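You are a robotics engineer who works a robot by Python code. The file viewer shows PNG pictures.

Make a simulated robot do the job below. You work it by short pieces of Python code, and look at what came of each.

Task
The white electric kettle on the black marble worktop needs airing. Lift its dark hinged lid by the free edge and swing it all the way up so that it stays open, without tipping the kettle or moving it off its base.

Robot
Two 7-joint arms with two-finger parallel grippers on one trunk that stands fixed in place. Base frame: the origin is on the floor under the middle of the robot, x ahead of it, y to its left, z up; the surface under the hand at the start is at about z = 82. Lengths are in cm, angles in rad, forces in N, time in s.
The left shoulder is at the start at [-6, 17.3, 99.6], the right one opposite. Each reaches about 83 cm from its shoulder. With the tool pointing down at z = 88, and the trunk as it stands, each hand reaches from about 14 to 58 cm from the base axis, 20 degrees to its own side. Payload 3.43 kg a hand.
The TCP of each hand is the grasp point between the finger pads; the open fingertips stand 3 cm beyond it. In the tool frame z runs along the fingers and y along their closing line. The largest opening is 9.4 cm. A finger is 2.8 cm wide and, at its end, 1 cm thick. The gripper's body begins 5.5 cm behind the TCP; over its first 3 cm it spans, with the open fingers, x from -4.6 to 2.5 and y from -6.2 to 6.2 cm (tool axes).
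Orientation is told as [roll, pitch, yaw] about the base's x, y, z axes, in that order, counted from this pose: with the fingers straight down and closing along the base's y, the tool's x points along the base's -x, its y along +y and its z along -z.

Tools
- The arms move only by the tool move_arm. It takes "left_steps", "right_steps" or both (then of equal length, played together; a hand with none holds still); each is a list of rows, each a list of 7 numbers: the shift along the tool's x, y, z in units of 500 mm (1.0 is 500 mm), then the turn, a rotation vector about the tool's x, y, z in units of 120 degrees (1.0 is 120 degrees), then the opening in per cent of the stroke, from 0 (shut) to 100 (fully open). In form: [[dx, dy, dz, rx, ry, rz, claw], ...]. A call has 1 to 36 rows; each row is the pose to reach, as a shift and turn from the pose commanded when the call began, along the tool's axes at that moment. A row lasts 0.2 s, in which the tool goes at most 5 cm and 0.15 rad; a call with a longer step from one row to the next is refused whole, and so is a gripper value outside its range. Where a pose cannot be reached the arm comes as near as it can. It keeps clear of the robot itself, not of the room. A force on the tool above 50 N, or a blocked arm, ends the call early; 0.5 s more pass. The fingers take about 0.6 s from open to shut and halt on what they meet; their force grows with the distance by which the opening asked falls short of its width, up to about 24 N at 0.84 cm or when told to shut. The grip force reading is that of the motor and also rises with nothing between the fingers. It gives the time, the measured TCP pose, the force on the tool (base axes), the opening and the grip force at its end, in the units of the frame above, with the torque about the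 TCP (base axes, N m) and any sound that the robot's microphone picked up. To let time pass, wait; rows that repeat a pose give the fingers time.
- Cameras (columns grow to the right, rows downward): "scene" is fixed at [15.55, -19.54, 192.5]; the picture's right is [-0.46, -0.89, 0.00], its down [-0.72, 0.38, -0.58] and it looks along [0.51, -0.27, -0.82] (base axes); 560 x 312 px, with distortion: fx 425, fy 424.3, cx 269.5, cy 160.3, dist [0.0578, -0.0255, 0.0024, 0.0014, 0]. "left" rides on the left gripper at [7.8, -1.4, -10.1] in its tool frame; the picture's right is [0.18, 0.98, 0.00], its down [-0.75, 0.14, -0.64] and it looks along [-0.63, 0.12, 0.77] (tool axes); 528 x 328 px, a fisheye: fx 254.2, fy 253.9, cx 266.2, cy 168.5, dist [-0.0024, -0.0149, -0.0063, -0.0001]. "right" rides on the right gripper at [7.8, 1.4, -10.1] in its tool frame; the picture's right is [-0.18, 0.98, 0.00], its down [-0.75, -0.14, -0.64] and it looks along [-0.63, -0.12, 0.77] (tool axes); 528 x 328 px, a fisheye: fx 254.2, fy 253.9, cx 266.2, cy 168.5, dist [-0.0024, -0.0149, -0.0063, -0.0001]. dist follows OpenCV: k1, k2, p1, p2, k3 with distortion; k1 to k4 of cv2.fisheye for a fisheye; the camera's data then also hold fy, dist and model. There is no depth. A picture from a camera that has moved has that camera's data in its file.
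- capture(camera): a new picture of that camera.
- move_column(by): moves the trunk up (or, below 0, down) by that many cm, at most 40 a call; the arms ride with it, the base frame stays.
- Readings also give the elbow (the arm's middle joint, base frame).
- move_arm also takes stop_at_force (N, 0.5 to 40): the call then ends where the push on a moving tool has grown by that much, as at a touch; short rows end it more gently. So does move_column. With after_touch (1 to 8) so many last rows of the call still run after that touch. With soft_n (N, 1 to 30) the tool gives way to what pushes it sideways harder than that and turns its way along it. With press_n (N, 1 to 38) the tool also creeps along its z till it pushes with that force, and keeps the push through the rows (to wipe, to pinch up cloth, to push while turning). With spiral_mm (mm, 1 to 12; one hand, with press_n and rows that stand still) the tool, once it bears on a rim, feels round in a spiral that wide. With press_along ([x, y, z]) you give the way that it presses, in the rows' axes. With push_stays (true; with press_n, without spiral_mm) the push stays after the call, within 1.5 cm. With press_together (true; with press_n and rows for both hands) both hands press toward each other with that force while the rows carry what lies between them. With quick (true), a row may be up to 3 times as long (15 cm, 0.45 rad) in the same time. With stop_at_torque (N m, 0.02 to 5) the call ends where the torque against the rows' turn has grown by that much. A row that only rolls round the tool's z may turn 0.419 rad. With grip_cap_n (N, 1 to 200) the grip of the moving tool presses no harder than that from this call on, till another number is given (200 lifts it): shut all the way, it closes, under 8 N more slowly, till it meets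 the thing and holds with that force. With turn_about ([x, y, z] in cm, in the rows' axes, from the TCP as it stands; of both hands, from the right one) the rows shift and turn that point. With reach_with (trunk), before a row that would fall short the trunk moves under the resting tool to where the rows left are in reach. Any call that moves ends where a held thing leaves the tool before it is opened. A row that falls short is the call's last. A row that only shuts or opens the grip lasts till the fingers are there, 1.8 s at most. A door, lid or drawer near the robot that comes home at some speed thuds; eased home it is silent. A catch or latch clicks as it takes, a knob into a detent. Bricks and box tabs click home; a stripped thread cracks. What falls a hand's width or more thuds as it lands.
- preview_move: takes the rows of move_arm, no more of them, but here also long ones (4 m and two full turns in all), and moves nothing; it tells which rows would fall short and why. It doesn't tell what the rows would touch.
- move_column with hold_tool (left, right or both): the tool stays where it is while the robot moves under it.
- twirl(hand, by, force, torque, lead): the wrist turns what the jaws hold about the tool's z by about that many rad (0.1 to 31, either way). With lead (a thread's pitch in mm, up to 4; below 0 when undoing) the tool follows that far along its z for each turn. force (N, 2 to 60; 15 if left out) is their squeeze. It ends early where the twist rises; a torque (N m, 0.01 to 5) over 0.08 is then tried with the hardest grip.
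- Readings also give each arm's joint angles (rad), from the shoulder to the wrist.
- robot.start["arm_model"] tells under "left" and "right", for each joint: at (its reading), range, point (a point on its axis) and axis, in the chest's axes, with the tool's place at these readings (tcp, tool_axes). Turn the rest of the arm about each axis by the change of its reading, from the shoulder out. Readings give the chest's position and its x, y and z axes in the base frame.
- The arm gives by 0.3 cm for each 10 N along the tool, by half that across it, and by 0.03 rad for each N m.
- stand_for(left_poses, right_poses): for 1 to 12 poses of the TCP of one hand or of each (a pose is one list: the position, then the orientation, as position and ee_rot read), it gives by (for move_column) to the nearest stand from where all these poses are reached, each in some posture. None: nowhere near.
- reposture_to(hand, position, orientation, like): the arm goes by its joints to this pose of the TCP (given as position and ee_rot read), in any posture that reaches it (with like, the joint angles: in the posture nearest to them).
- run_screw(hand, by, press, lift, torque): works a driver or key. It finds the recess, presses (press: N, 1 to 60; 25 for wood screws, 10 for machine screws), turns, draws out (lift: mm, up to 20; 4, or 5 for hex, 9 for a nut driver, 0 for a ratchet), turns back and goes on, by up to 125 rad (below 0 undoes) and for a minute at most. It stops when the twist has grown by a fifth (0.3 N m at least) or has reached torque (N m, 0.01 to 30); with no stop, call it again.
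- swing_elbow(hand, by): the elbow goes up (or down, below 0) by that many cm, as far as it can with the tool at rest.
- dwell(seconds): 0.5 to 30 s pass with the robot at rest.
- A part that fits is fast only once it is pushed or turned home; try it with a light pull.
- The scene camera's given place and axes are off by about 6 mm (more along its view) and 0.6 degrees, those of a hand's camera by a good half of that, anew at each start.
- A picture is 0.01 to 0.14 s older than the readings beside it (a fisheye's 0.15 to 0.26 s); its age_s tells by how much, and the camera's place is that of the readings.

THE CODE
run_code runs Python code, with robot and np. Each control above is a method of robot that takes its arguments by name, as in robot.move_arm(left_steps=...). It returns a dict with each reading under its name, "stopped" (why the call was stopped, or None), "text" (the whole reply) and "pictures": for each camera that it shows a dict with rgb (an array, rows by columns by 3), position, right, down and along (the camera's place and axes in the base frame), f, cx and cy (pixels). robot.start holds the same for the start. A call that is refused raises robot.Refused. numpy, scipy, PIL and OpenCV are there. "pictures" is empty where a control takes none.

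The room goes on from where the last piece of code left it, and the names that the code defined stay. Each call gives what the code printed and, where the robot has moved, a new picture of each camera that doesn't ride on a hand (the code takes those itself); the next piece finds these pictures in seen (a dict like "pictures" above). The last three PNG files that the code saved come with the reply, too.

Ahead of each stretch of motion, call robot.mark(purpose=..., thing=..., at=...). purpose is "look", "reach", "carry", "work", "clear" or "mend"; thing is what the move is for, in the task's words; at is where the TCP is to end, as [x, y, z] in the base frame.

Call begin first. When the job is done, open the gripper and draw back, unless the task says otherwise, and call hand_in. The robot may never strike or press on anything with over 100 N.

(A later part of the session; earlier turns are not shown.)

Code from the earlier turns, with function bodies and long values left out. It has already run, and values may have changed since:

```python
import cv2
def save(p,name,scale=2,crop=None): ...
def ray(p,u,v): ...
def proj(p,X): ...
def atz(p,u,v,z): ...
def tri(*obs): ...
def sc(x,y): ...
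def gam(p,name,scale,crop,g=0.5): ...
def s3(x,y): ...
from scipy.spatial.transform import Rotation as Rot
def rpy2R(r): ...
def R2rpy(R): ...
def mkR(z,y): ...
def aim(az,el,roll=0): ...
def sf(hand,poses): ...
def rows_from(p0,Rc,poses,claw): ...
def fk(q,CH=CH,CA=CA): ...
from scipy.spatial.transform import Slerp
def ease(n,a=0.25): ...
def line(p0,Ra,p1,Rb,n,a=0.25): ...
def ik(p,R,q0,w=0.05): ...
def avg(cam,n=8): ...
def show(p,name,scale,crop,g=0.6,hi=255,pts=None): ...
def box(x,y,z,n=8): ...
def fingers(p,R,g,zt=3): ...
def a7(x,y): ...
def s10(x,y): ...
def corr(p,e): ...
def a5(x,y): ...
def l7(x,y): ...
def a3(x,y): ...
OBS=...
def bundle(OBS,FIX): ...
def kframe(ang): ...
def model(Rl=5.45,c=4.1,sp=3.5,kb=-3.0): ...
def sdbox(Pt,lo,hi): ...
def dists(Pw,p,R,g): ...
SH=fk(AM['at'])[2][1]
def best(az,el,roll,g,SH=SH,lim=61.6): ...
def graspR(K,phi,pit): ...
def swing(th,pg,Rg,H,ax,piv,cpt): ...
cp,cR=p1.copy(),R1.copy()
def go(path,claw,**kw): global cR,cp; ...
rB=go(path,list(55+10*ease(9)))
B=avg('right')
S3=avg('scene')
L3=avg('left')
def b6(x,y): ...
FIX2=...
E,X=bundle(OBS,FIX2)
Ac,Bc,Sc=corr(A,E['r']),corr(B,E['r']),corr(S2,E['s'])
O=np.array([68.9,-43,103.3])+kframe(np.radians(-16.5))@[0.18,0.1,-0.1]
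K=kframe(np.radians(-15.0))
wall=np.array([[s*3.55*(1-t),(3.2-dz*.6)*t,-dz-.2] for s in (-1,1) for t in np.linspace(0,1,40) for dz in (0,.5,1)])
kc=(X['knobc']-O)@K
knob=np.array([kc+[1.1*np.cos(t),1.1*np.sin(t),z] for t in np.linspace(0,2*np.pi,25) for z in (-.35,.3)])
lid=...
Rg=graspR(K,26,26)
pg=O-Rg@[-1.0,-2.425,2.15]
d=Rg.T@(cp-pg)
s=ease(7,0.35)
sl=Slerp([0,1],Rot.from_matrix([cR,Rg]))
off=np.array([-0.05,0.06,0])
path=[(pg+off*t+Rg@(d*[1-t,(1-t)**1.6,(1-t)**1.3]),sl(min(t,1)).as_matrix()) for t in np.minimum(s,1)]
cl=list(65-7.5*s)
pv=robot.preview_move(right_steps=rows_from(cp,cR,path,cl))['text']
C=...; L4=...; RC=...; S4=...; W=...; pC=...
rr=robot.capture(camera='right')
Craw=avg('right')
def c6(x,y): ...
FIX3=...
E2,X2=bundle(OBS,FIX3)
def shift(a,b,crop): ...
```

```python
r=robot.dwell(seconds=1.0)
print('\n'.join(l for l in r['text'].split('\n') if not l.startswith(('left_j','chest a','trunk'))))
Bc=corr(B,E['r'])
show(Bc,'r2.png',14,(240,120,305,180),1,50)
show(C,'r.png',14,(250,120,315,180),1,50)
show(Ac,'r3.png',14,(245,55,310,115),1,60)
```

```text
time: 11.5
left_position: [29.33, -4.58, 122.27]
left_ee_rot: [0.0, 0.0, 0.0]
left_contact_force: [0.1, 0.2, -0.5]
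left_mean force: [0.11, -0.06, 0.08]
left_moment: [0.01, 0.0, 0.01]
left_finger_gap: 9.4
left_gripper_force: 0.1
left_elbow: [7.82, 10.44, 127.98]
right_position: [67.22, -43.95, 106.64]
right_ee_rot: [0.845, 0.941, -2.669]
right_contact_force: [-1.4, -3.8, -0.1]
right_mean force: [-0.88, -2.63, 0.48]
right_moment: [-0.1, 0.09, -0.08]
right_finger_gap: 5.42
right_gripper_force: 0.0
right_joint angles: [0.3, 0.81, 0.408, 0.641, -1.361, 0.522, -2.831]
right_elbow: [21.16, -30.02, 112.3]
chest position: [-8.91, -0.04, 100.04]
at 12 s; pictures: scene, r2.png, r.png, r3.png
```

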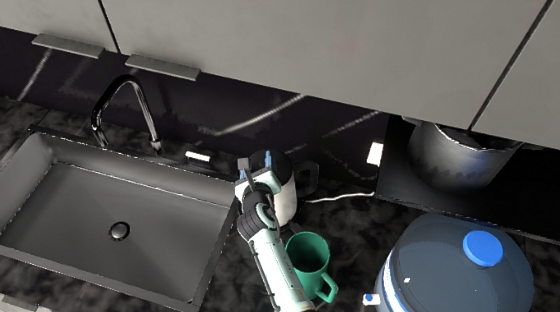

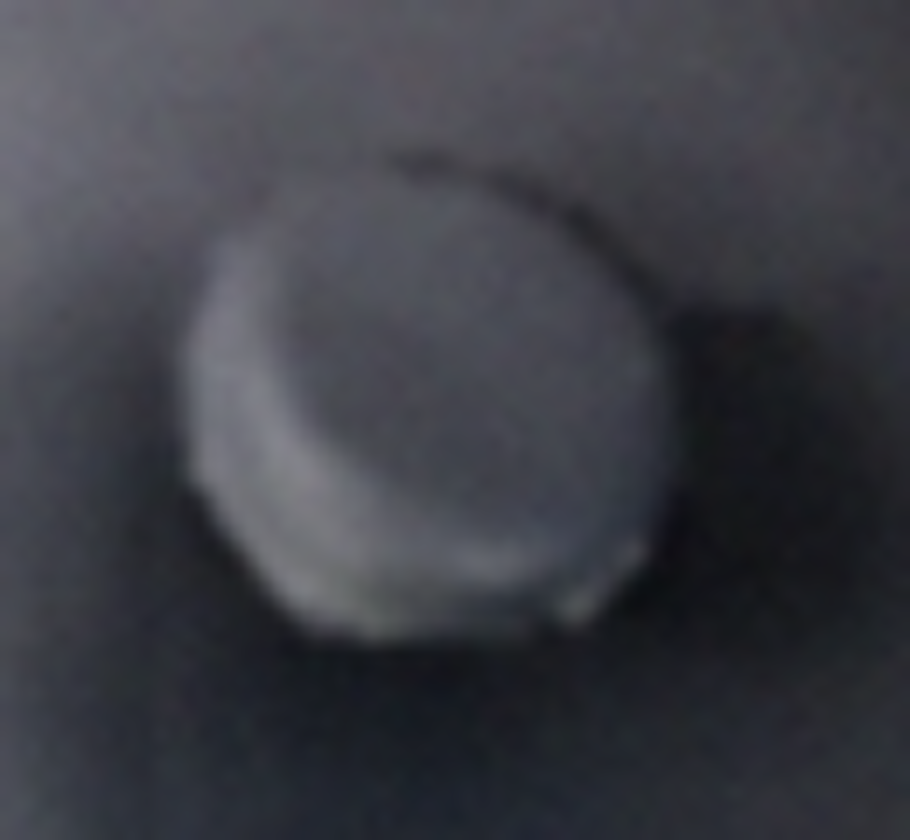

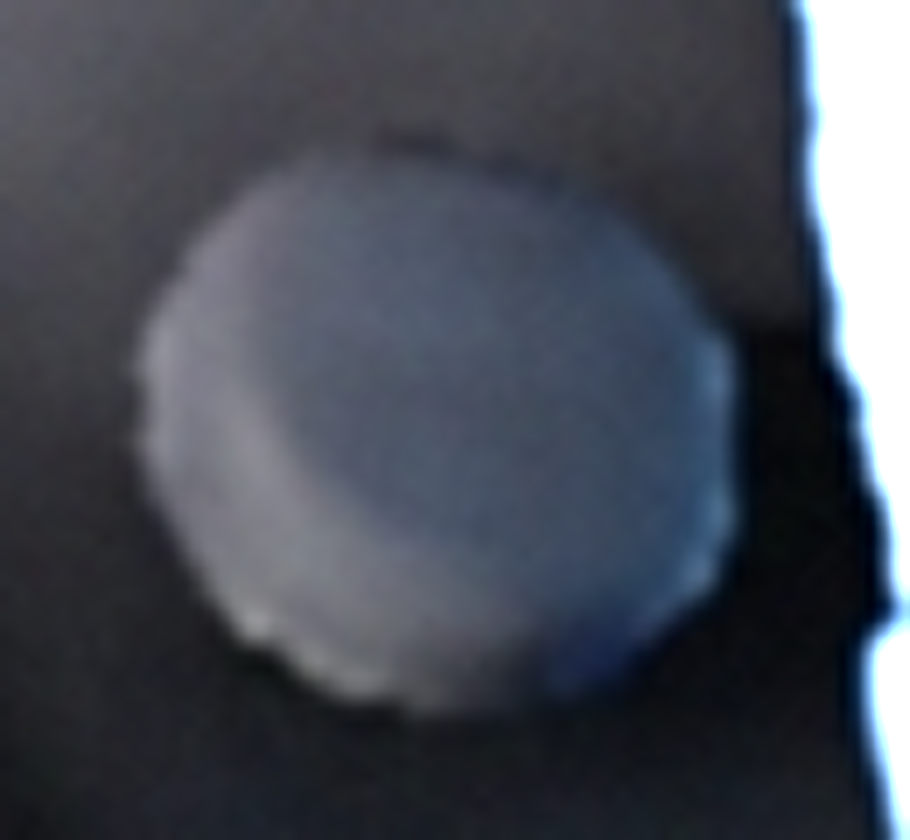

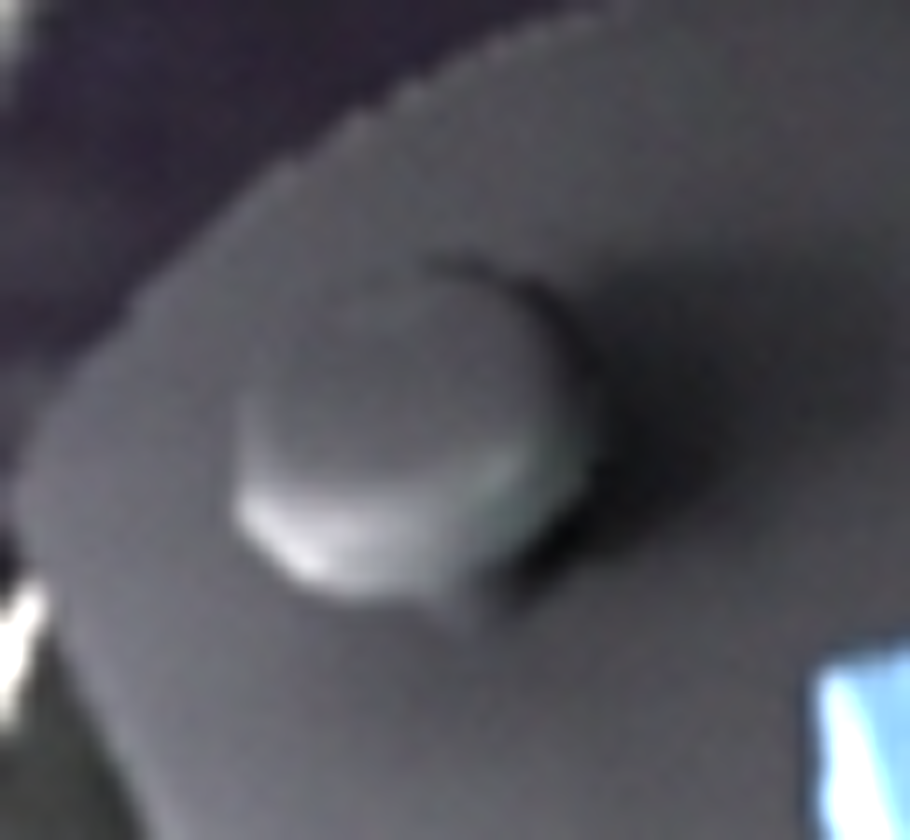

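```python
def sync(r):
    global cp,cR
    cp=np.array(r['right_position'],float);cR=rpy2R(r['right_ee_rot'])
sync(r)
x0=K@[0,np.sin(np.radians(26)),np.cos(np.radians(26))]
d=-0.45*x0+0.04*cR[:,1]-0.15*K[:,0]
path=[(cp+d*t,cR) for t in (.35,.75,1)]
robot.mark(purpose='reach',thing="free edge of the kettle's lid",at=[float(v) for v in cp+d])
rD=go(path,57.5,stop_at_force=5)
pD=np.array(rD['right_position']);RD=rpy2R(rD['right_ee_rot'])
Draw=avg('right');D=corr(Draw,E['r']);S5=corr(avg('scene'),E['s']);L5=avg('left')
show(D,'r.png',6,(140,20,420,220),0.6,140,W)
print('edge in tool',RD.T@(O-pD),'knob',RD.T@(X['knobc']-pD))
print('kettle shift px',shift(S3,S5,(286,175,302,215)),shift(L3,L5,(65,142,102,184)))
```

```text
time: 12.7
right_position: [67.15, -43.97, 106.58]
right_ee_rot: [0.849, 0.95, -2.663]
right_contact_force: [-0.1, -2.0, 2.9]
right_moment: [0.0, -0.13, -0.06]
right_finger_gap: 5.42
right_gripper_force: 0.0
right_joint angles: [0.304, 0.799, 0.398, 0.665, -1.374, 0.504, -2.8]
right_elbow: [21.07, -30.12, 112.34]
right joints allow a turn about the tool's z of: [6.283, -0.175]
chest position: [-8.92, -0.01, 100.04]
stopped None err [0.14 0.17 0.33] [ 0.12 -0.52  0.16]
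edge in tool [-1.47 -2.82  2.48] knob [-0.92  0.9   2.23]
kettle shift px [ 0.02 -0.4 ] [0.02 0.05]
at 13 s; pictures: scene, r.png
```

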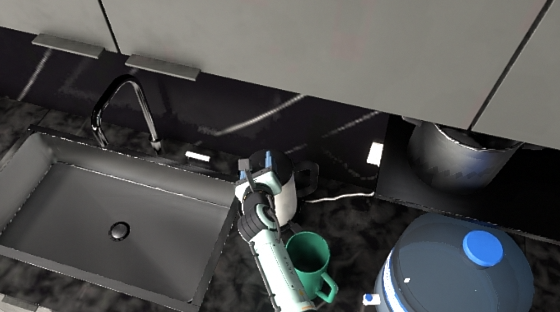

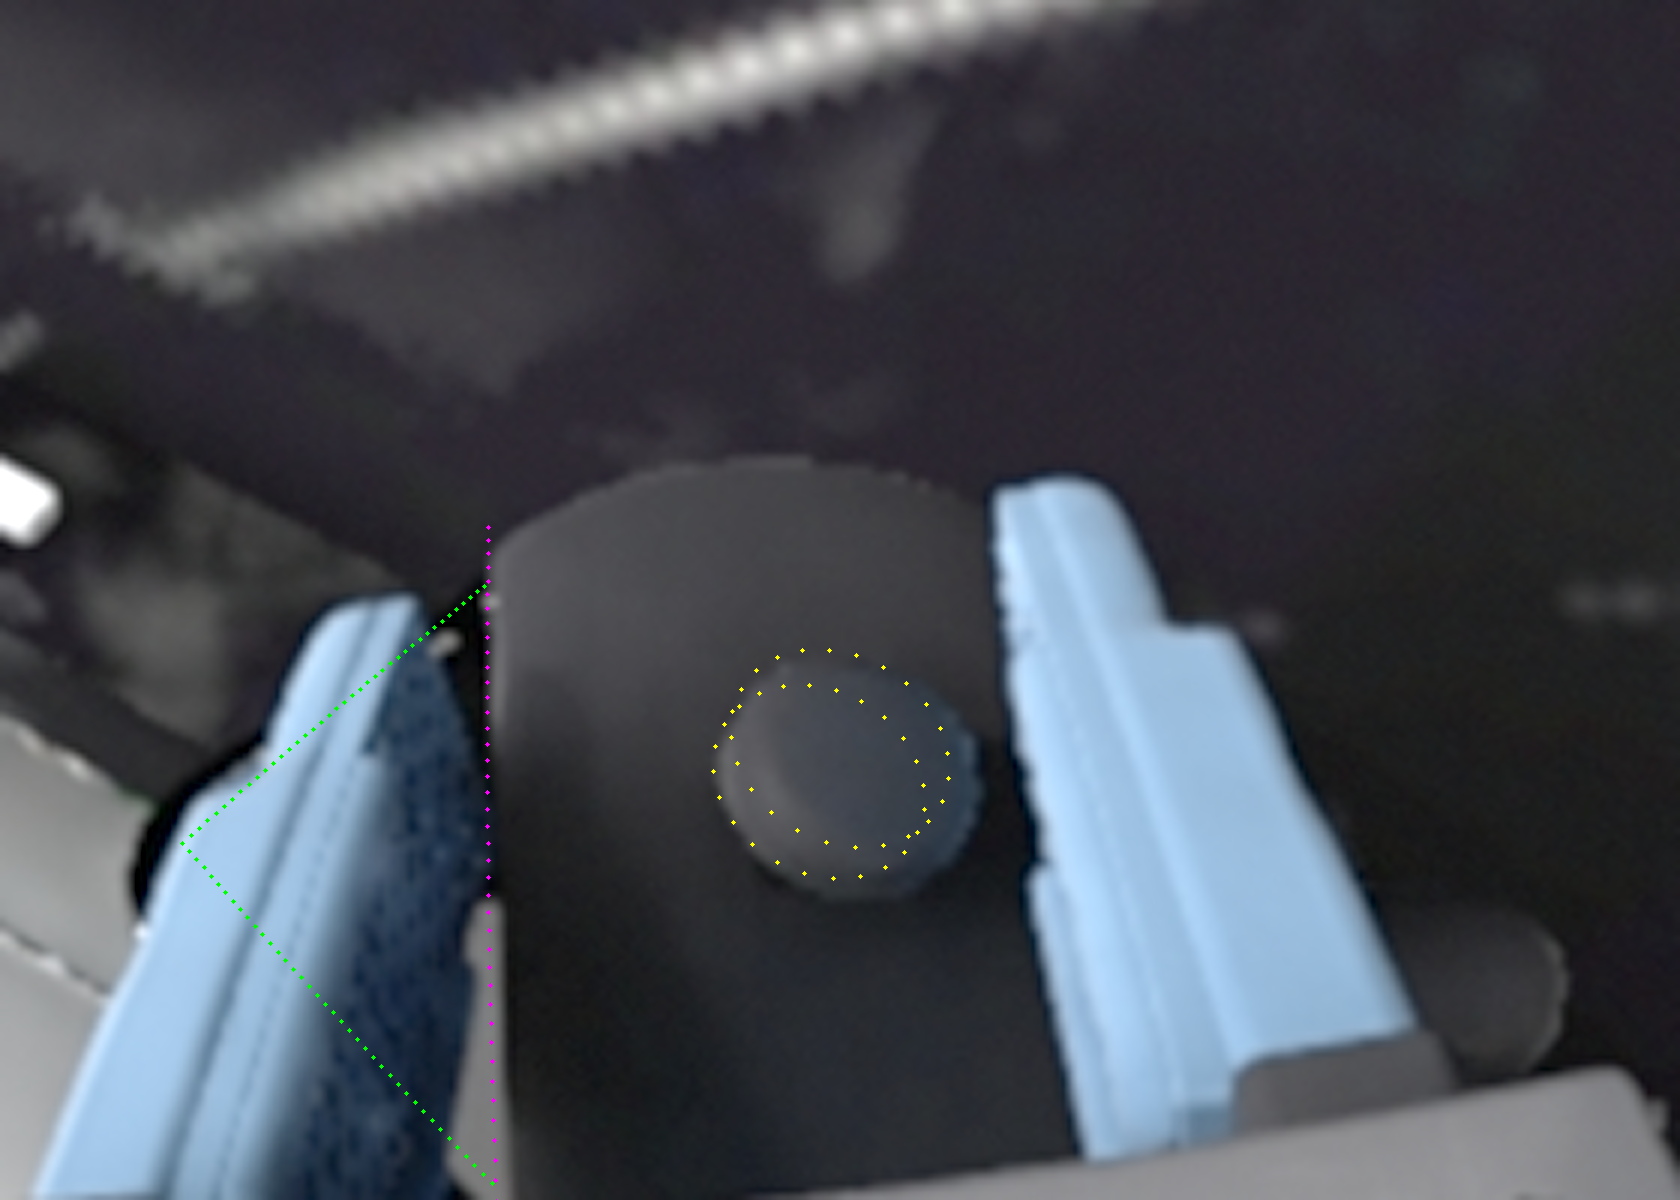

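```python
robot.mark(purpose='reach',thing="free edge of the kettle's lid",at=[float(v) for v in pD])
d=np.array([0.05,0.1,0.1])
rE=go([(cp+d*.5,cR),(cp+d,cR)],[46,46],grip_cap_n=6)
pE=np.array(rE['right_position']);RE=rpy2R(rE['right_ee_rot'])
Eraw=avg('right');Ei=corr(Eraw,E['r']);S6=corr(avg('scene'),E['s']);L6=avg('left')
show(Ei,'r.png',6,(140,20,420,220),0.6,140,W)
print('edge in tool',RE.T@(O-pE),'knob',RE.T@(X['knobc']-pE))
print('kettle shift px',shift(S3,S6,(286,175,302,215)),shift(L3,L6,(65,142,102,184)))
```

```text
time: 13.9
right_position: [66.94, -43.88, 106.22]
right_ee_rot: [0.84, 0.943, -2.673]
right_contact_force: [-0.7, 2.0, 0.4]
right_moment: [0.18, -0.08, 0.01]
right_finger_gap: 4.8
right_gripper_force: 6.3
right_joint angles: [0.305, 0.796, 0.394, 0.677, -1.372, 0.508, -2.796]
right_elbow: [20.66, -30.17, 112.55]
right joints allow a turn about the tool's z of: [6.283, -0.175]
chest position: [-8.89, 0.0, 100.04]
stopped None err [-0.12  0.16 -0.13] [ 0.2  -0.03  0.  ]
edge in tool [-1.07 -2.63  2.56] knob [-0.52  1.09  2.31]
kettle shift px [0.03 0.09] [-0.01  0.03]
at 14 s; pictures: scene, r.png
```

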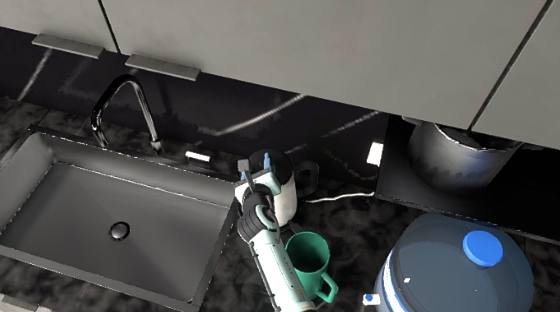

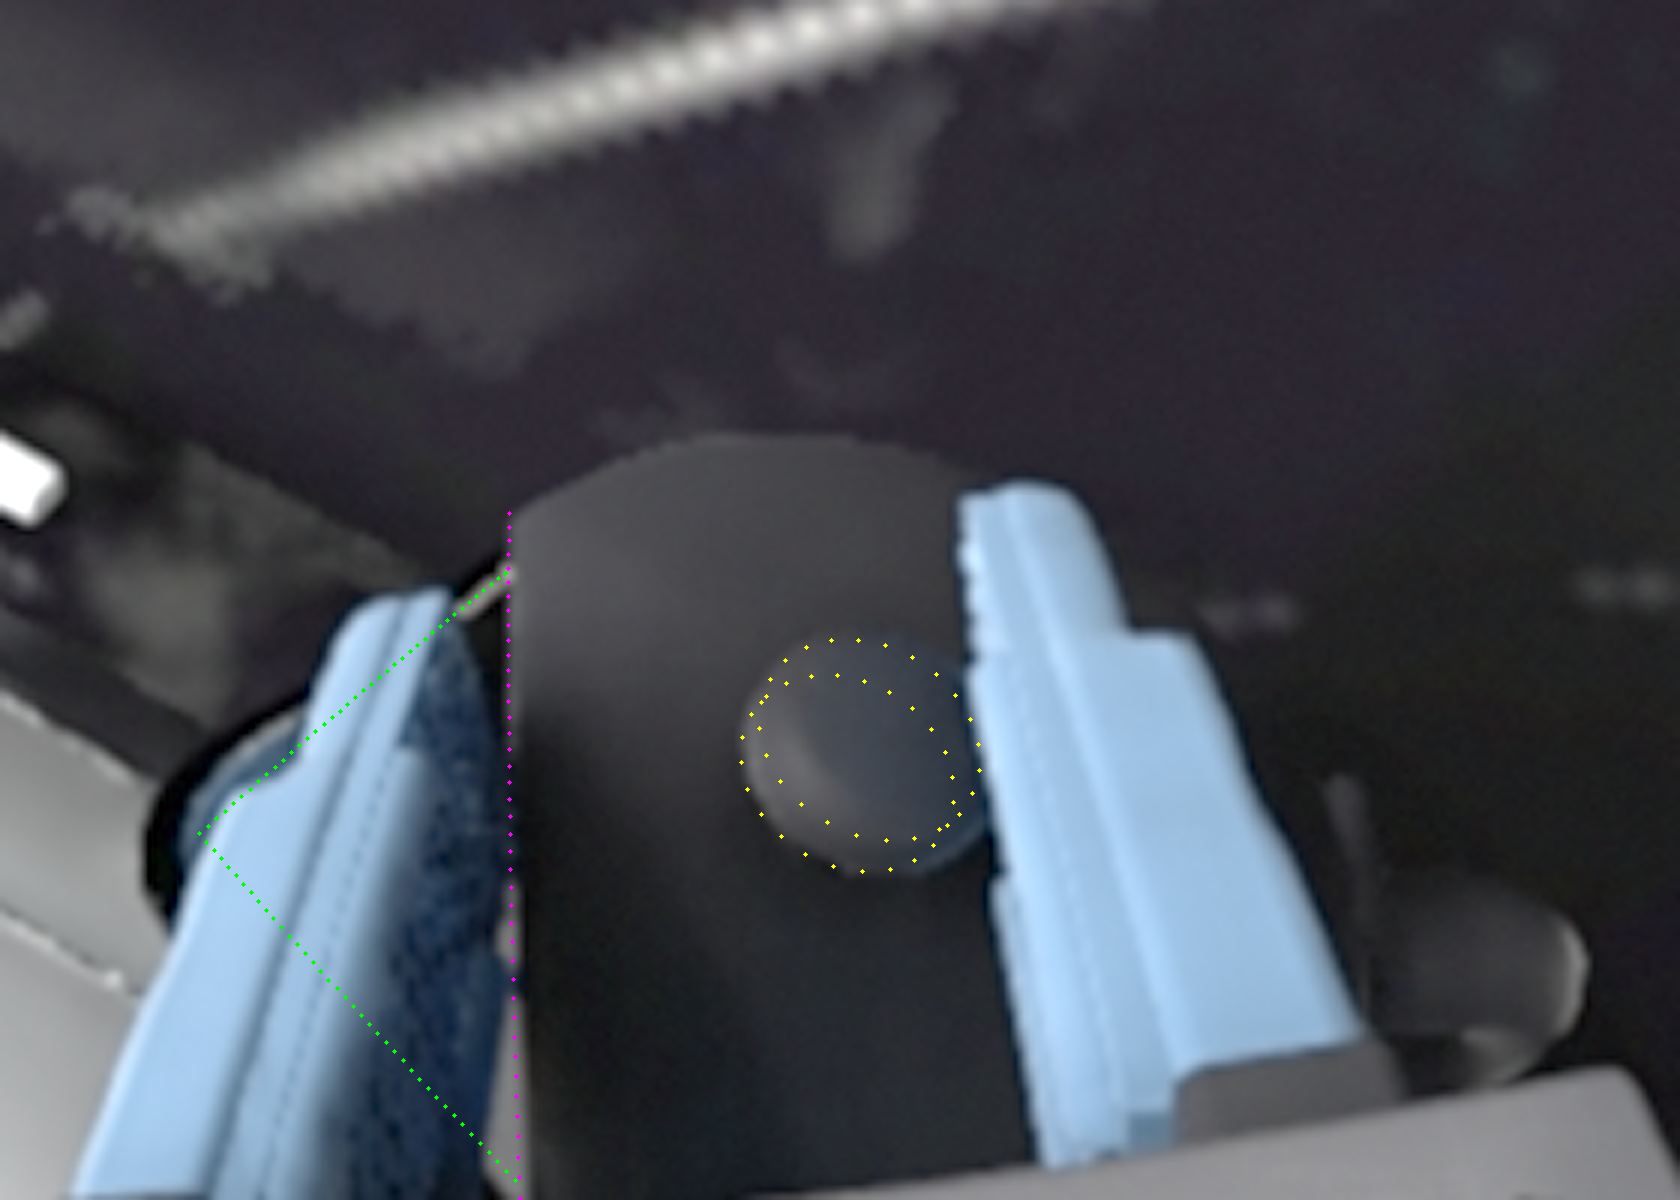

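```python
def e6(x,y): return (140+x/6-.5,20+y/6-.5)
for z in (103,103.3,103.6,103.9):
    print(z,'E',[(atz(Ei,*e6(*u),z)-O)@K for u in((1345,780),(1372,1020))],'A',[(atz(Ac,*a7(*u),z)-O)@K for u in((843,112),(950,210))])
H=O+K@[0,-10.7,0.3]
hp=H+np.outer(np.linspace(-1.6,1.6,7),K[:,0])
show(Ei,'r.png',12,(335,130,420,210),0.8,50,[(hp,(255,0,0))])
show(Ac,'r2.png',14,(320,40,390,95),0.8,50,[(hp,(255,0,0))])
```

```text
103 E [array([  1.64, -11.16,  -0.2 ]), array([ -1.82, -10.57,  -0.2 ])] A [array([  1.83, -10.74,  -0.2 ]), array([ -0.95, -10.83,  -0.2 ])]
103.3 E [array([  1.46, -10.88,   0.1 ]), array([ -1.93, -10.3 ,   0.1 ])] A [array([  1.51, -10.61,   0.1 ]), array([ -1.22, -10.7 ,   0.1 ])]
103.6 E [array([  1.27, -10.6 ,   0.4 ]), array([ -2.05, -10.03,   0.4 ])] A [array([  1.19, -10.49,   0.4 ]), array([ -1.5 , -10.58,   0.4 ])]
103.9 E [array([  1.08, -10.32,   0.7 ]), array([-2.16, -9.77,  0.7 ])] A [array([  0.87, -10.36,   0.7 ]), array([ -1.77, -10.45,   0.7 ])]
at 14 s; pictures: r.png, r2.png
```

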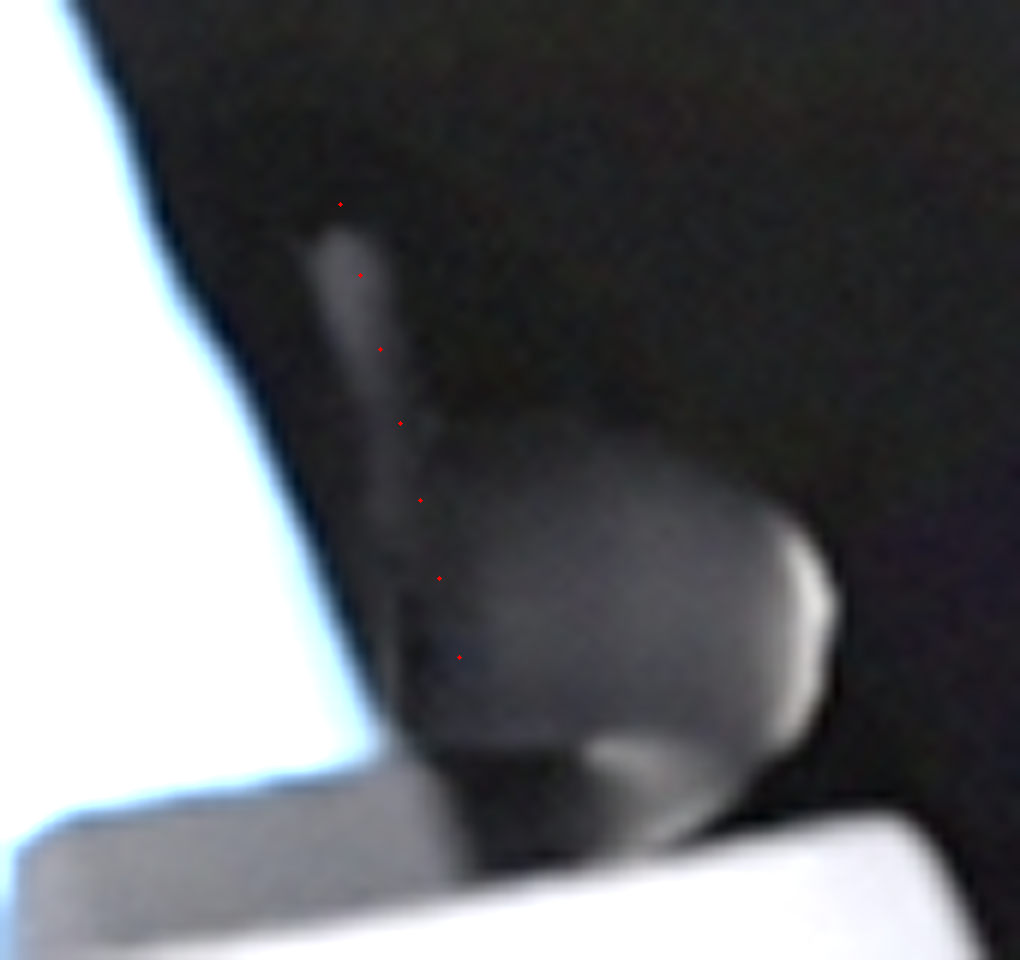

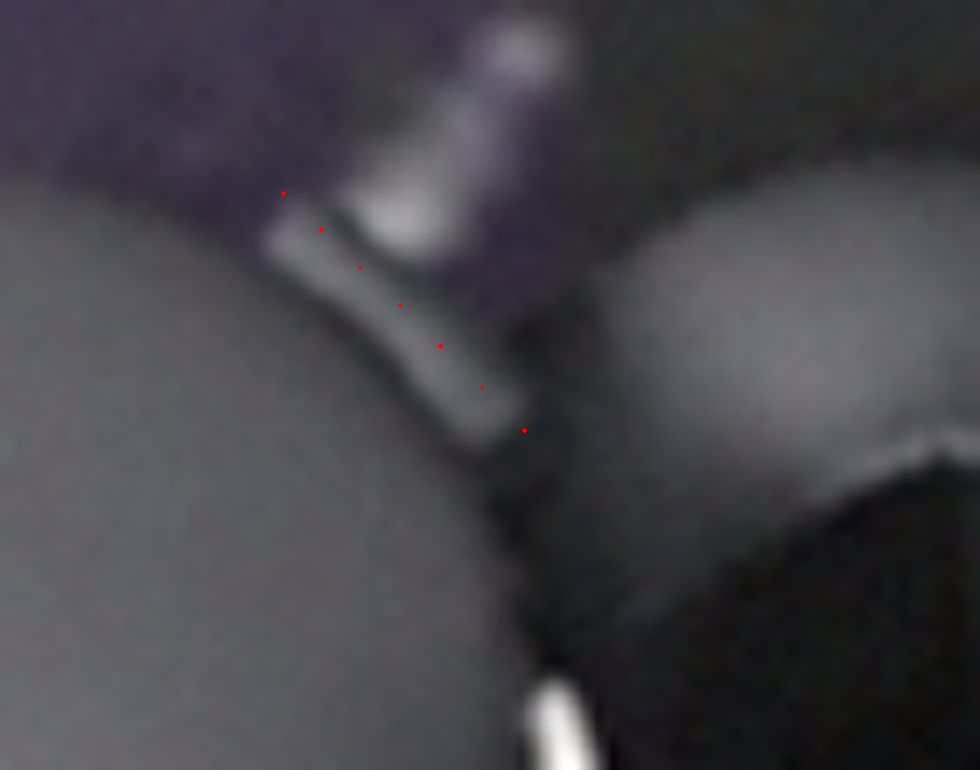

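```python
H=O+K@[0,-10.55,0.2];ax=K[:,0];cpt=np.array([-0.85,0,2.5])
G0=(pE+np.array([0.05,0.0,0.05]),RE.copy())
for th in (0,20,40,60,80,90,100,110,120):
    out=[]
    for piv in (0,4,8,12,16,20):
        p,R=swing(th,*G0,H,ax,piv,cpt);out.append(np.linalg.norm(p-20.5*R[:,2]-SH))
    print(th,np.array(out))
for pe in (8,12,16,20):
    path=[swing(th,*G0,H,ax,pe*min(1,th/90),cpt) for th in np.arange(5,116,5)]
    print(pe,robot.preview_move(right_steps=rows_from(cp,cR,path,46))['text'][:400])
```

```text
0 [60.74 59.78 58.94 58.24 57.67 57.25]
20 [62.14 61.07 60.11 59.28 58.57 58.  ]
40 [63.66 62.5  61.43 60.48 59.64 58.94]
60 [65.12 63.88 62.73 61.69 60.76 59.95]
80 [66.35 65.07 63.87 62.77 61.78 60.9 ]
90 [66.84 65.54 64.33 63.22 62.21 61.33]
100 [67.22 65.92 64.71 63.6  62.59 61.7 ]
110 [67.48 66.2  64.99 63.89 62.89 62.  ]
120 [67.63 66.36 65.17 64.08 63.1  62.24]
8 right hand would fall short: row 8, 9, 10, 11, 12, 13, 14, 15, 16, 17, 18, 19, 20, 21, 22, 23 (row 8: joint 7 at its end (1 is at the shoulder); short by 0.9 cm and 0.087 rad; the last pose is in reach with the trunk moved by 5.0 cm; with reach_with the robot looks for a place from which the rows are in reach)
12 right hand would fall short: row 11, 12, 13, 14, 15, 16, 17, 18, 19, 20, 21, 22, 23 (row 11: joint 7 at its end (1 is at the shoulder); short by 0.5 cm and 0.052 rad; the last pose is in reach with the trunk moved by 5.0 cm; with reach_with the robot looks for a place from which the rows are in reach)
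16 right hand would fall short: row 20, 21, 22, 23 (row 20: the arm is stretched; short by 0.4 cm and 0.035 rad; the last pose is in reach with the trunk moved by 5.0 cm; with reach_with the robot looks for a place from which the rows are in reach)
20 every row is in reach
at 14 s; pictures: scene
```

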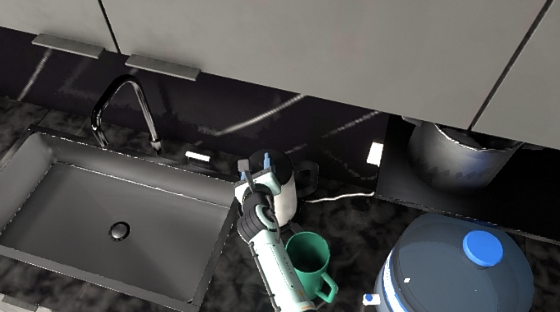

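```python
def arc(th,H_=None):
    H_=H if H_ is None else H_
    f=min(1.05,th/90)
    p,R=swing(0,*G0,H_,ax,20*f,cpt)
    kc_=G0[0]+G0[1]@[-0.65,2.4,2.35];Q=Rot.from_rotvec(-ax*np.radians(2.5*f)).as_matrix()
    p,R=kc_+Q@(p-kc_),Q@R
    return swing(th,p,R,H_,ax,0,cpt)
ths=70*ease(18,0.2)
path=[arc(t) for t in ths]
pv=robot.preview_move(right_steps=rows_from(cp,cR,path+[arc(t) for t in (80,90,100,110,120)],46))['text'];print(pv)
if 'every row is in reach' in pv:
    robot.mark(purpose='work',thing="kettle's dark hinged lid",at=[float(v) for v in path[-1][0]])
    rF=go(path,46,stop_at_force=7)
    pF=np.array(rF['right_position']);RF=rpy2R(rF['right_ee_rot'])
    Fi=corr(avg('right'),E['r']);S7=corr(avg('scene'),E['s']);L7=avg('left')
    def lidpts(th):
        Q=Rot.from_rotvec(ax*np.radians(th)).as_matrix()
        rim=np.array([[6.15*np.cos(t),min(0,-4.3+6.15*np.sin(t)),0.05] for t in np.linspace(0,6.28,80)])
        return [(H+(O+a@K.T-H)@Q.T,c) for a,c in((rim,(255,0,255)),(knob,(255,255,0)))]+[W[0]]
    show(Fi,'r.png',4,(60,20,450,260),0.6,200,lidpts(70))
    show(S7,'s.png',8,(215,110,335,240),0.7,200,lidpts(70))
    print('kettle shift px',shift(L3,L7,(65,142,102,184)))
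```

```text
every row is in reach
time: 19.1
right_position: [64.5, -51.31, 112.53]
right_ee_rot: [-1.379, 0.805, 1.572]
right_contact_force: [-0.8, 2.5, 3.1]
right_moment: [0.09, -0.11, 0.17]
right_finger_gap: 4.8
right_gripper_force: 5.9
right_joint angles: [0.724, 0.86, 1.093, 0.597, -0.656, 0.291, -2.848]
right_elbow: [16.88, -37.72, 109.82]
right joints allow a turn about the tool's z of: [6.283, -0.349]
chest position: [-8.92, 0.02, 100.04]
stopped None err [0.05 0.39 0.03] [ 0.69 -0.33  0.14]
kettle shift px [ 0.09 -0.13]
at 19 s; pictures: scene, r.png, s.png
```

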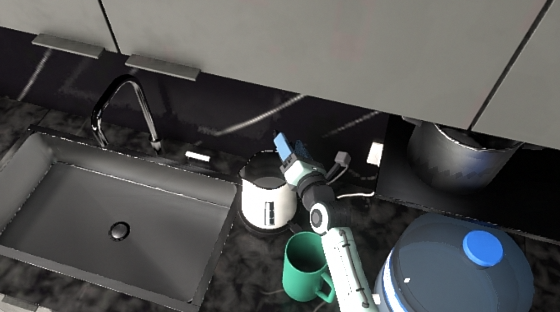

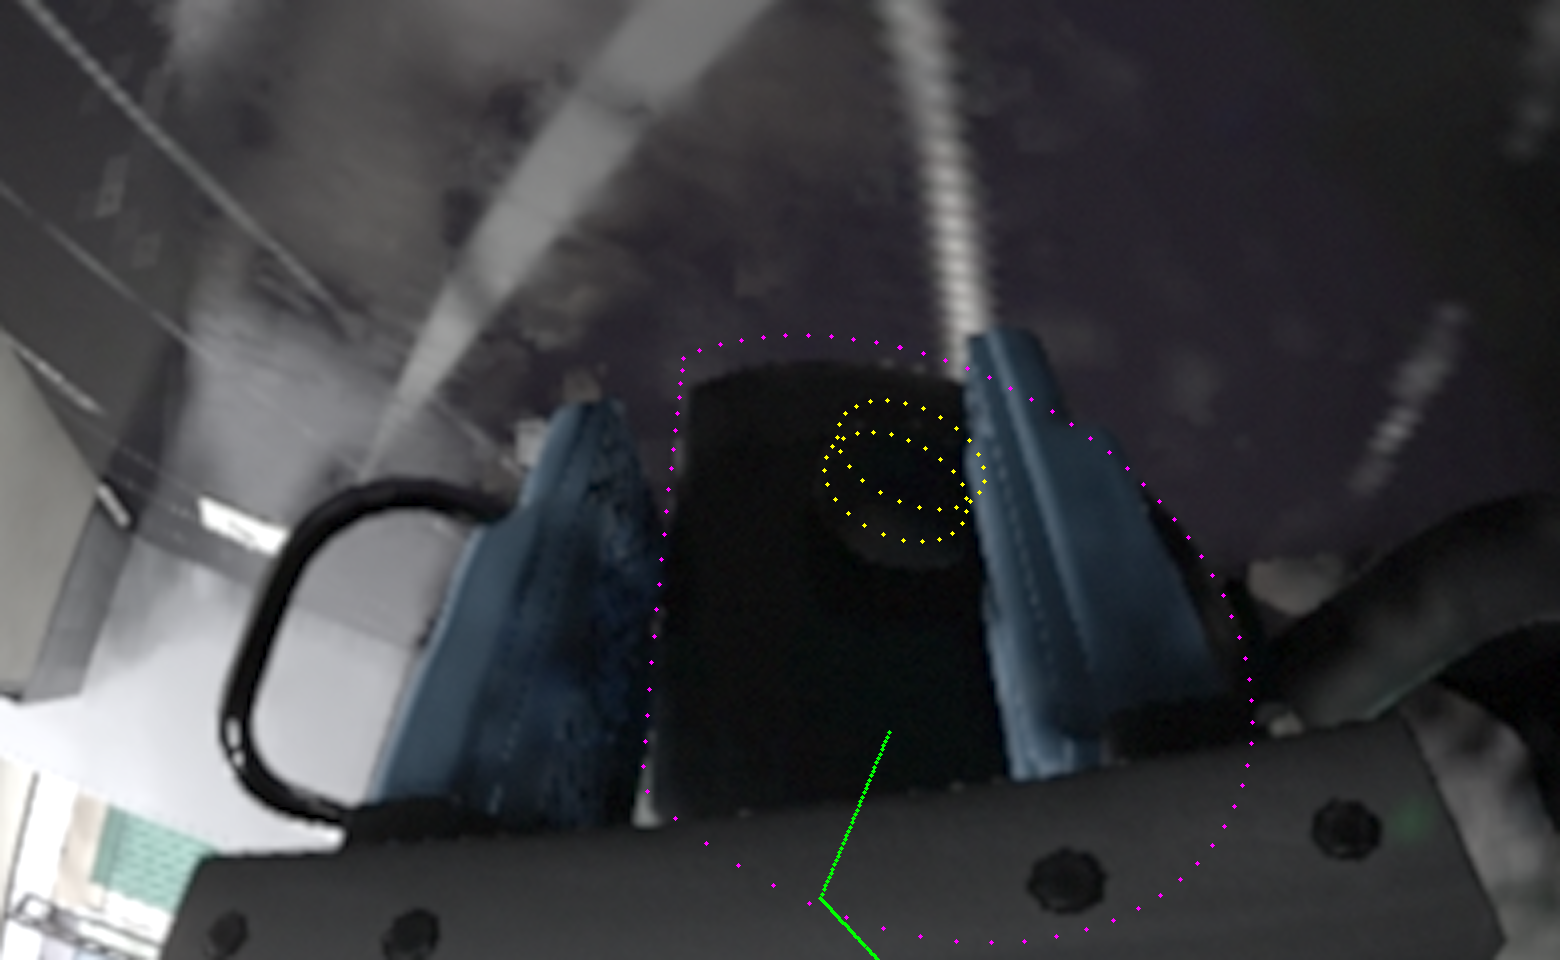

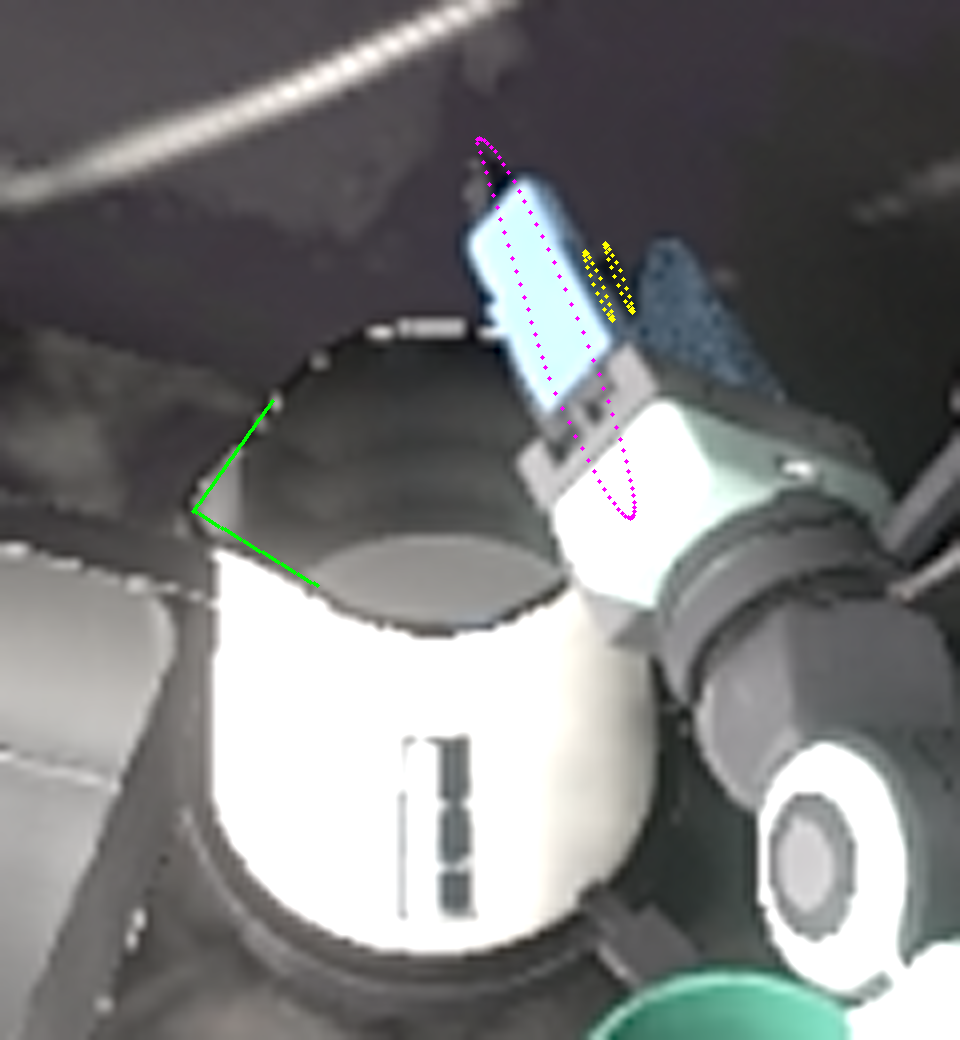

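```python
def report(r,th):
    p=np.array(r['right_position']);F=np.array(r.get('right_mean force',r['right_contact_force']));M=np.array(r['right_moment'])
    print('F kettle frame',F@K,'hinge torque',(np.cross((p-H)/100,F)+M)@ax)
    Fi=corr(avg('right'),E['r']);S7=corr(avg('scene'),E['s']);L7=avg('left')
    show(Fi,'r.png',4,(60,20,450,260),0.5,150,lidpts(th))
    show(S7,'s.png',8,(215,110,345,240),0.7,200,lidpts(th))
    show(corr(L7,E['l']),'l.png',7,(0,130,130,270),0.6,200,lidpts(th))
    print('kettle shift px',shift(L3,L7,(65,142,102,184)))
offv=K@[-0.08,0.12,0.2]
s=ease(7,0.3);ths=70+24*s
path=[(arc(t)[0]+offv*min(1,2*k),arc(t)[1]) for t,k in zip(ths,s)]
robot.mark(purpose='work',thing="kettle's dark hinged lid",at=[float(v) for v in path[-1][0]])
rG=go(path,46,stop_at_force=2.5)
def thest(r):
    p=np.array(r['right_position']);T=np.arange(60,135,.5)
    return T[np.argmin([np.linalg.norm(arc(t)[0]+offv-p) for t in T])]
print(thest(rG));report(rG,thest(rG))
```

```text
time: 21.0
right_position: [63.78, -53.32, 112.59]
right_ee_rot: [-1.489, 0.571, 1.461]
right_contact_force: [0.0, 0.8, 0.6]
right_moment: [0.13, 0.0, 0.05]
right_finger_gap: 4.77
right_gripper_force: 5.6
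right_joint angles: [0.778, 0.89, 1.168, 0.609, -0.567, 0.23, -2.749]
right_elbow: [16.54, -38.75, 108.99]
right joints allow a turn about the tool's z of: [6.283, -0.349]
chest position: [-8.89, 0.01, 100.04]
stopped in row 6 (right hand): the force on the tool changed by as much as was asked; the commanded pose now lies on the row's line, as far along as the tool got
stopped stopped in row 6 (right hand): the force on the tool changed by as much as was asked; the commanded pose now lies on the row's line, as far along as the tool got err [0.4  1.64 0.4 ] [-7.95  3.03  2.11]
82.5
F kettle frame [-0.21  0.77  0.6 ] hinge torque 0.04952291914862518
kettle shift px [ 0.09 -0.12]
at 21 s; pictures: scene, r.png, s.png, l.png
```

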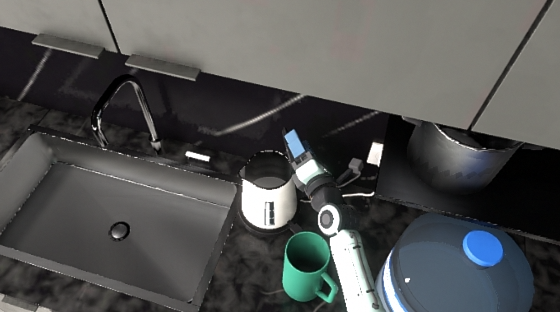

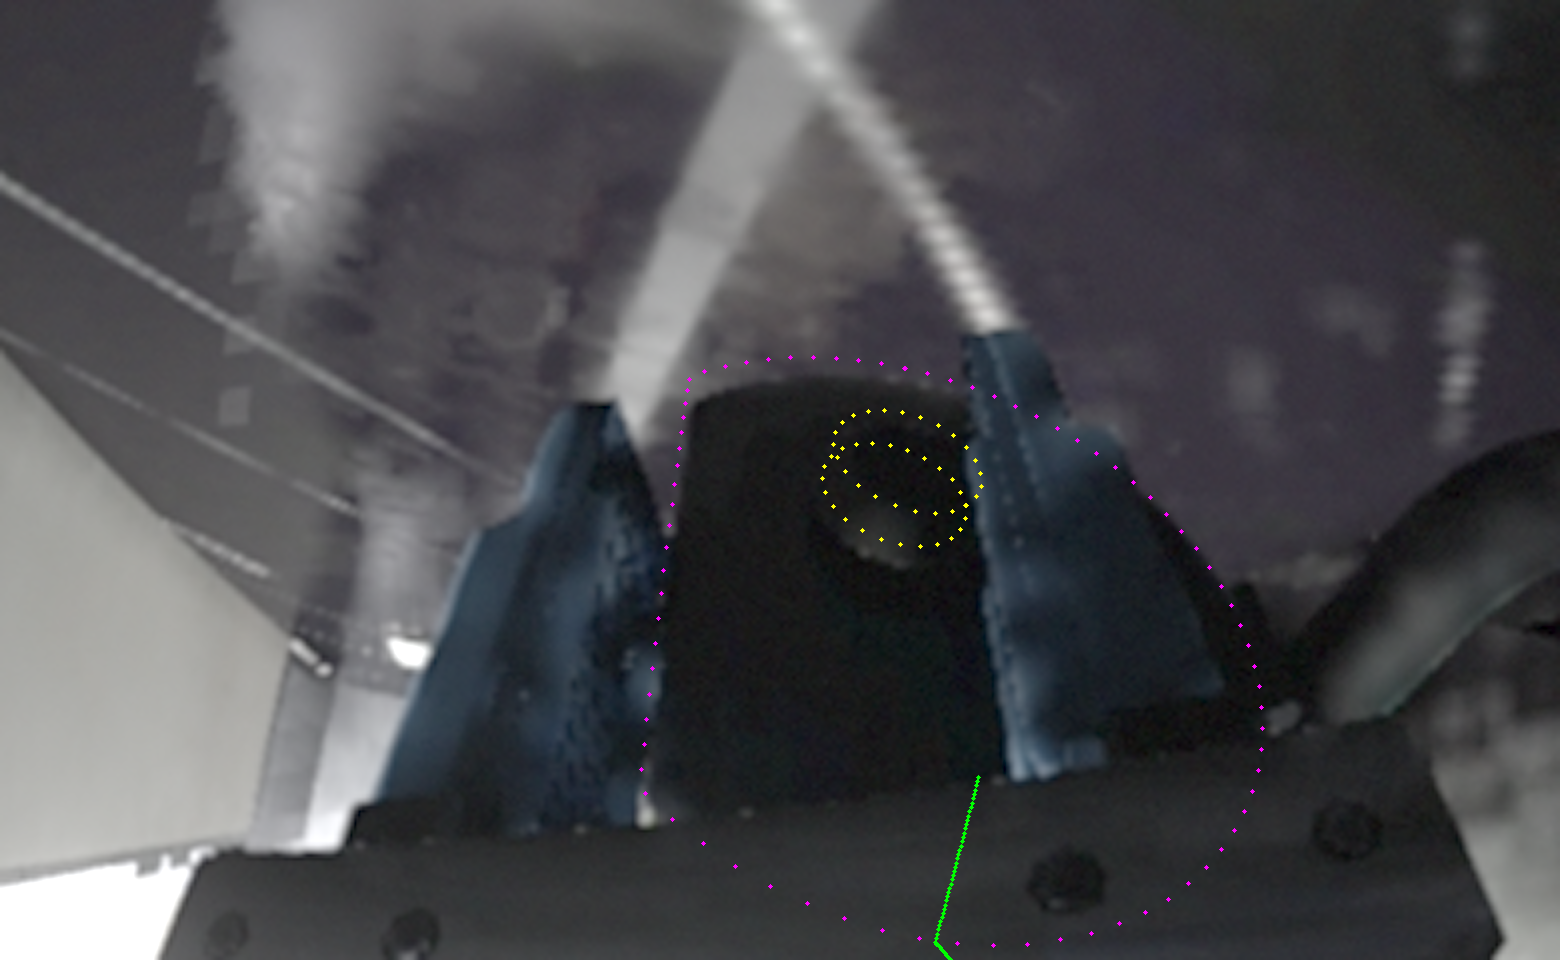

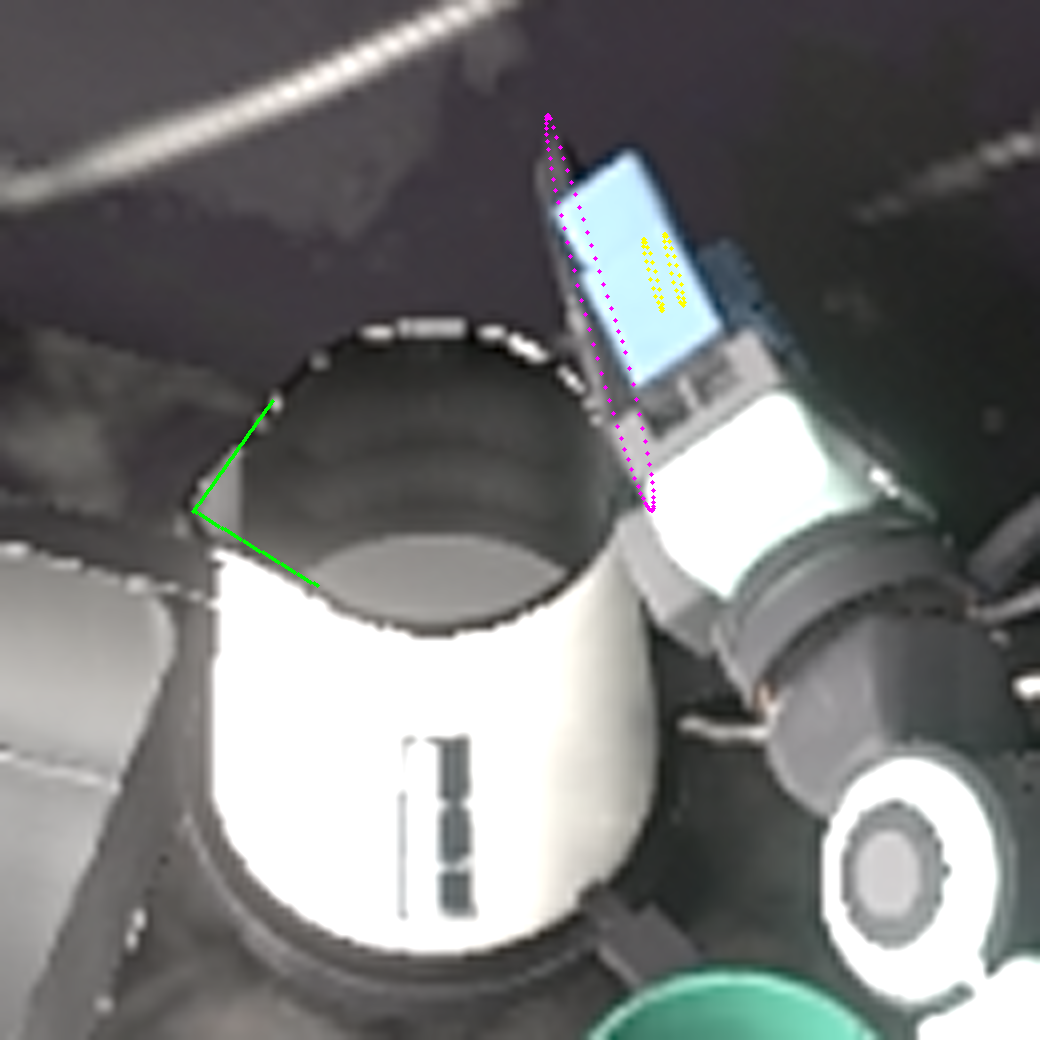

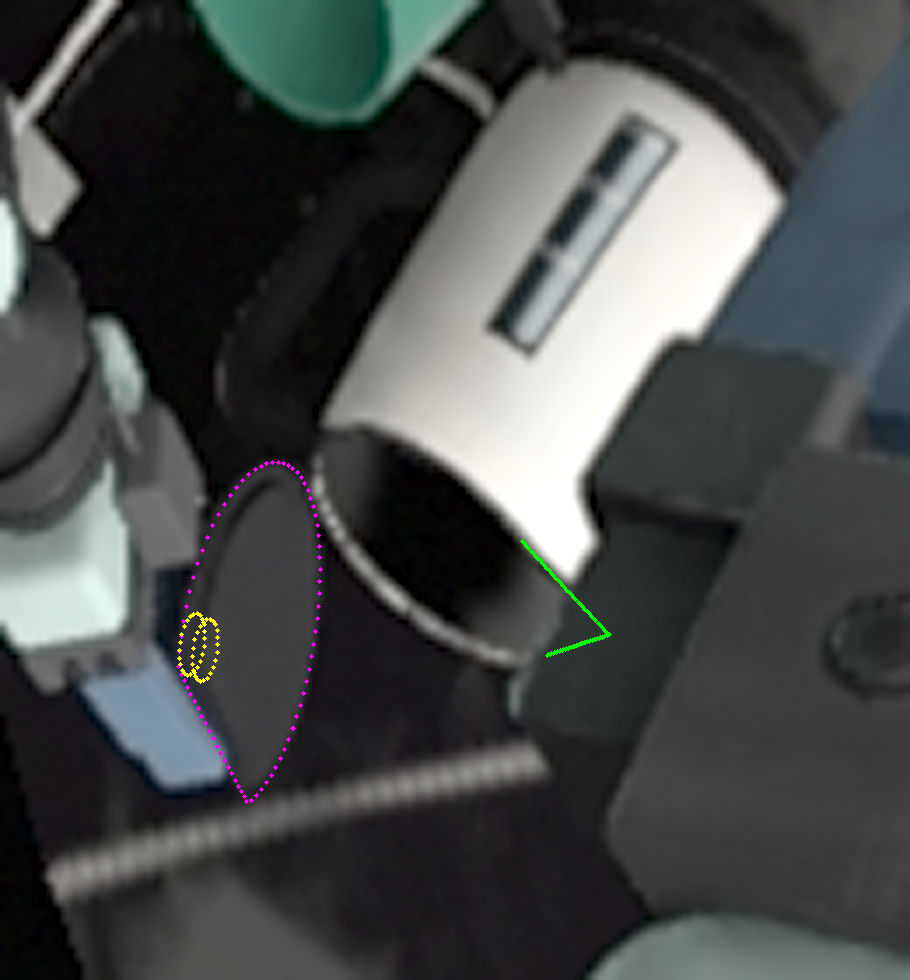

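```python
sync(rG);G1=(cp.copy(),cR.copy());H1=H+K@[0,0.05,0.1]
def arc2(th): return swing(th-82.5,*G1,H1,ax,3.5*min(1,(th-82.5)/25),cpt)
ths=82.5+23*ease(8,0.25)
path=[arc2(t) for t in ths]
pv=robot.preview_move(right_steps=rows_from(cp,cR,path+[arc2(t) for t in (112,120)],46))['text'];print(pv)
if 'every row is in reach' in pv:
    robot.mark(purpose='work',thing="kettle's dark hinged lid",at=[float(v) for v in path[-1][0]])
    rH=go(path,46,stop_at_force=2.5)
    def thest(r):
        p=np.array(r['right_position']);T=np.arange(82.5,135,.5)
        return T[np.argmin([np.linalg.norm(arc2(t)[0]-p) for t in T])]
    print(thest(rH));report(rH,thest(rH))
```

```text
every row is in reach
time: 22.3
right_position: [63.72, -53.98, 112.52]
right_ee_rot: [-1.508, 0.497, 1.442]
right_contact_force: [0.1, -1.1, 0.1]
right_moment: [-0.01, 0.0, 0.0]
right_finger_gap: 4.52
right_gripper_force: 0.1
right_joint angles: [0.787, 0.902, 1.192, 0.595, -0.543, 0.23, -2.724]
right_elbow: [16.17, -39.27, 108.71]
right joints allow a turn about the tool's z of: [6.283, -0.349]
chest position: [-8.9, 0.01, 100.04]
stopped in row 4 (right hand): the force on the tool changed by as much as was asked; the commanded pose now lies on the row's line, as far along as the tool got
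stopped stopped in row 4 (right hand): the force on the tool changed by as much as was asked; the commanded pose now lies on the row's line, as far along as the tool got err [0.87 2.56 1.02] [-17.81   5.66   2.46]
86.5
F kettle frame [ 0.38 -1.04  0.1 ] hinge torque 0.08339018883100642
kettle shift px [0.39 0.01]
at 22 s; pictures: scene, r.png, s.png, l.png
```

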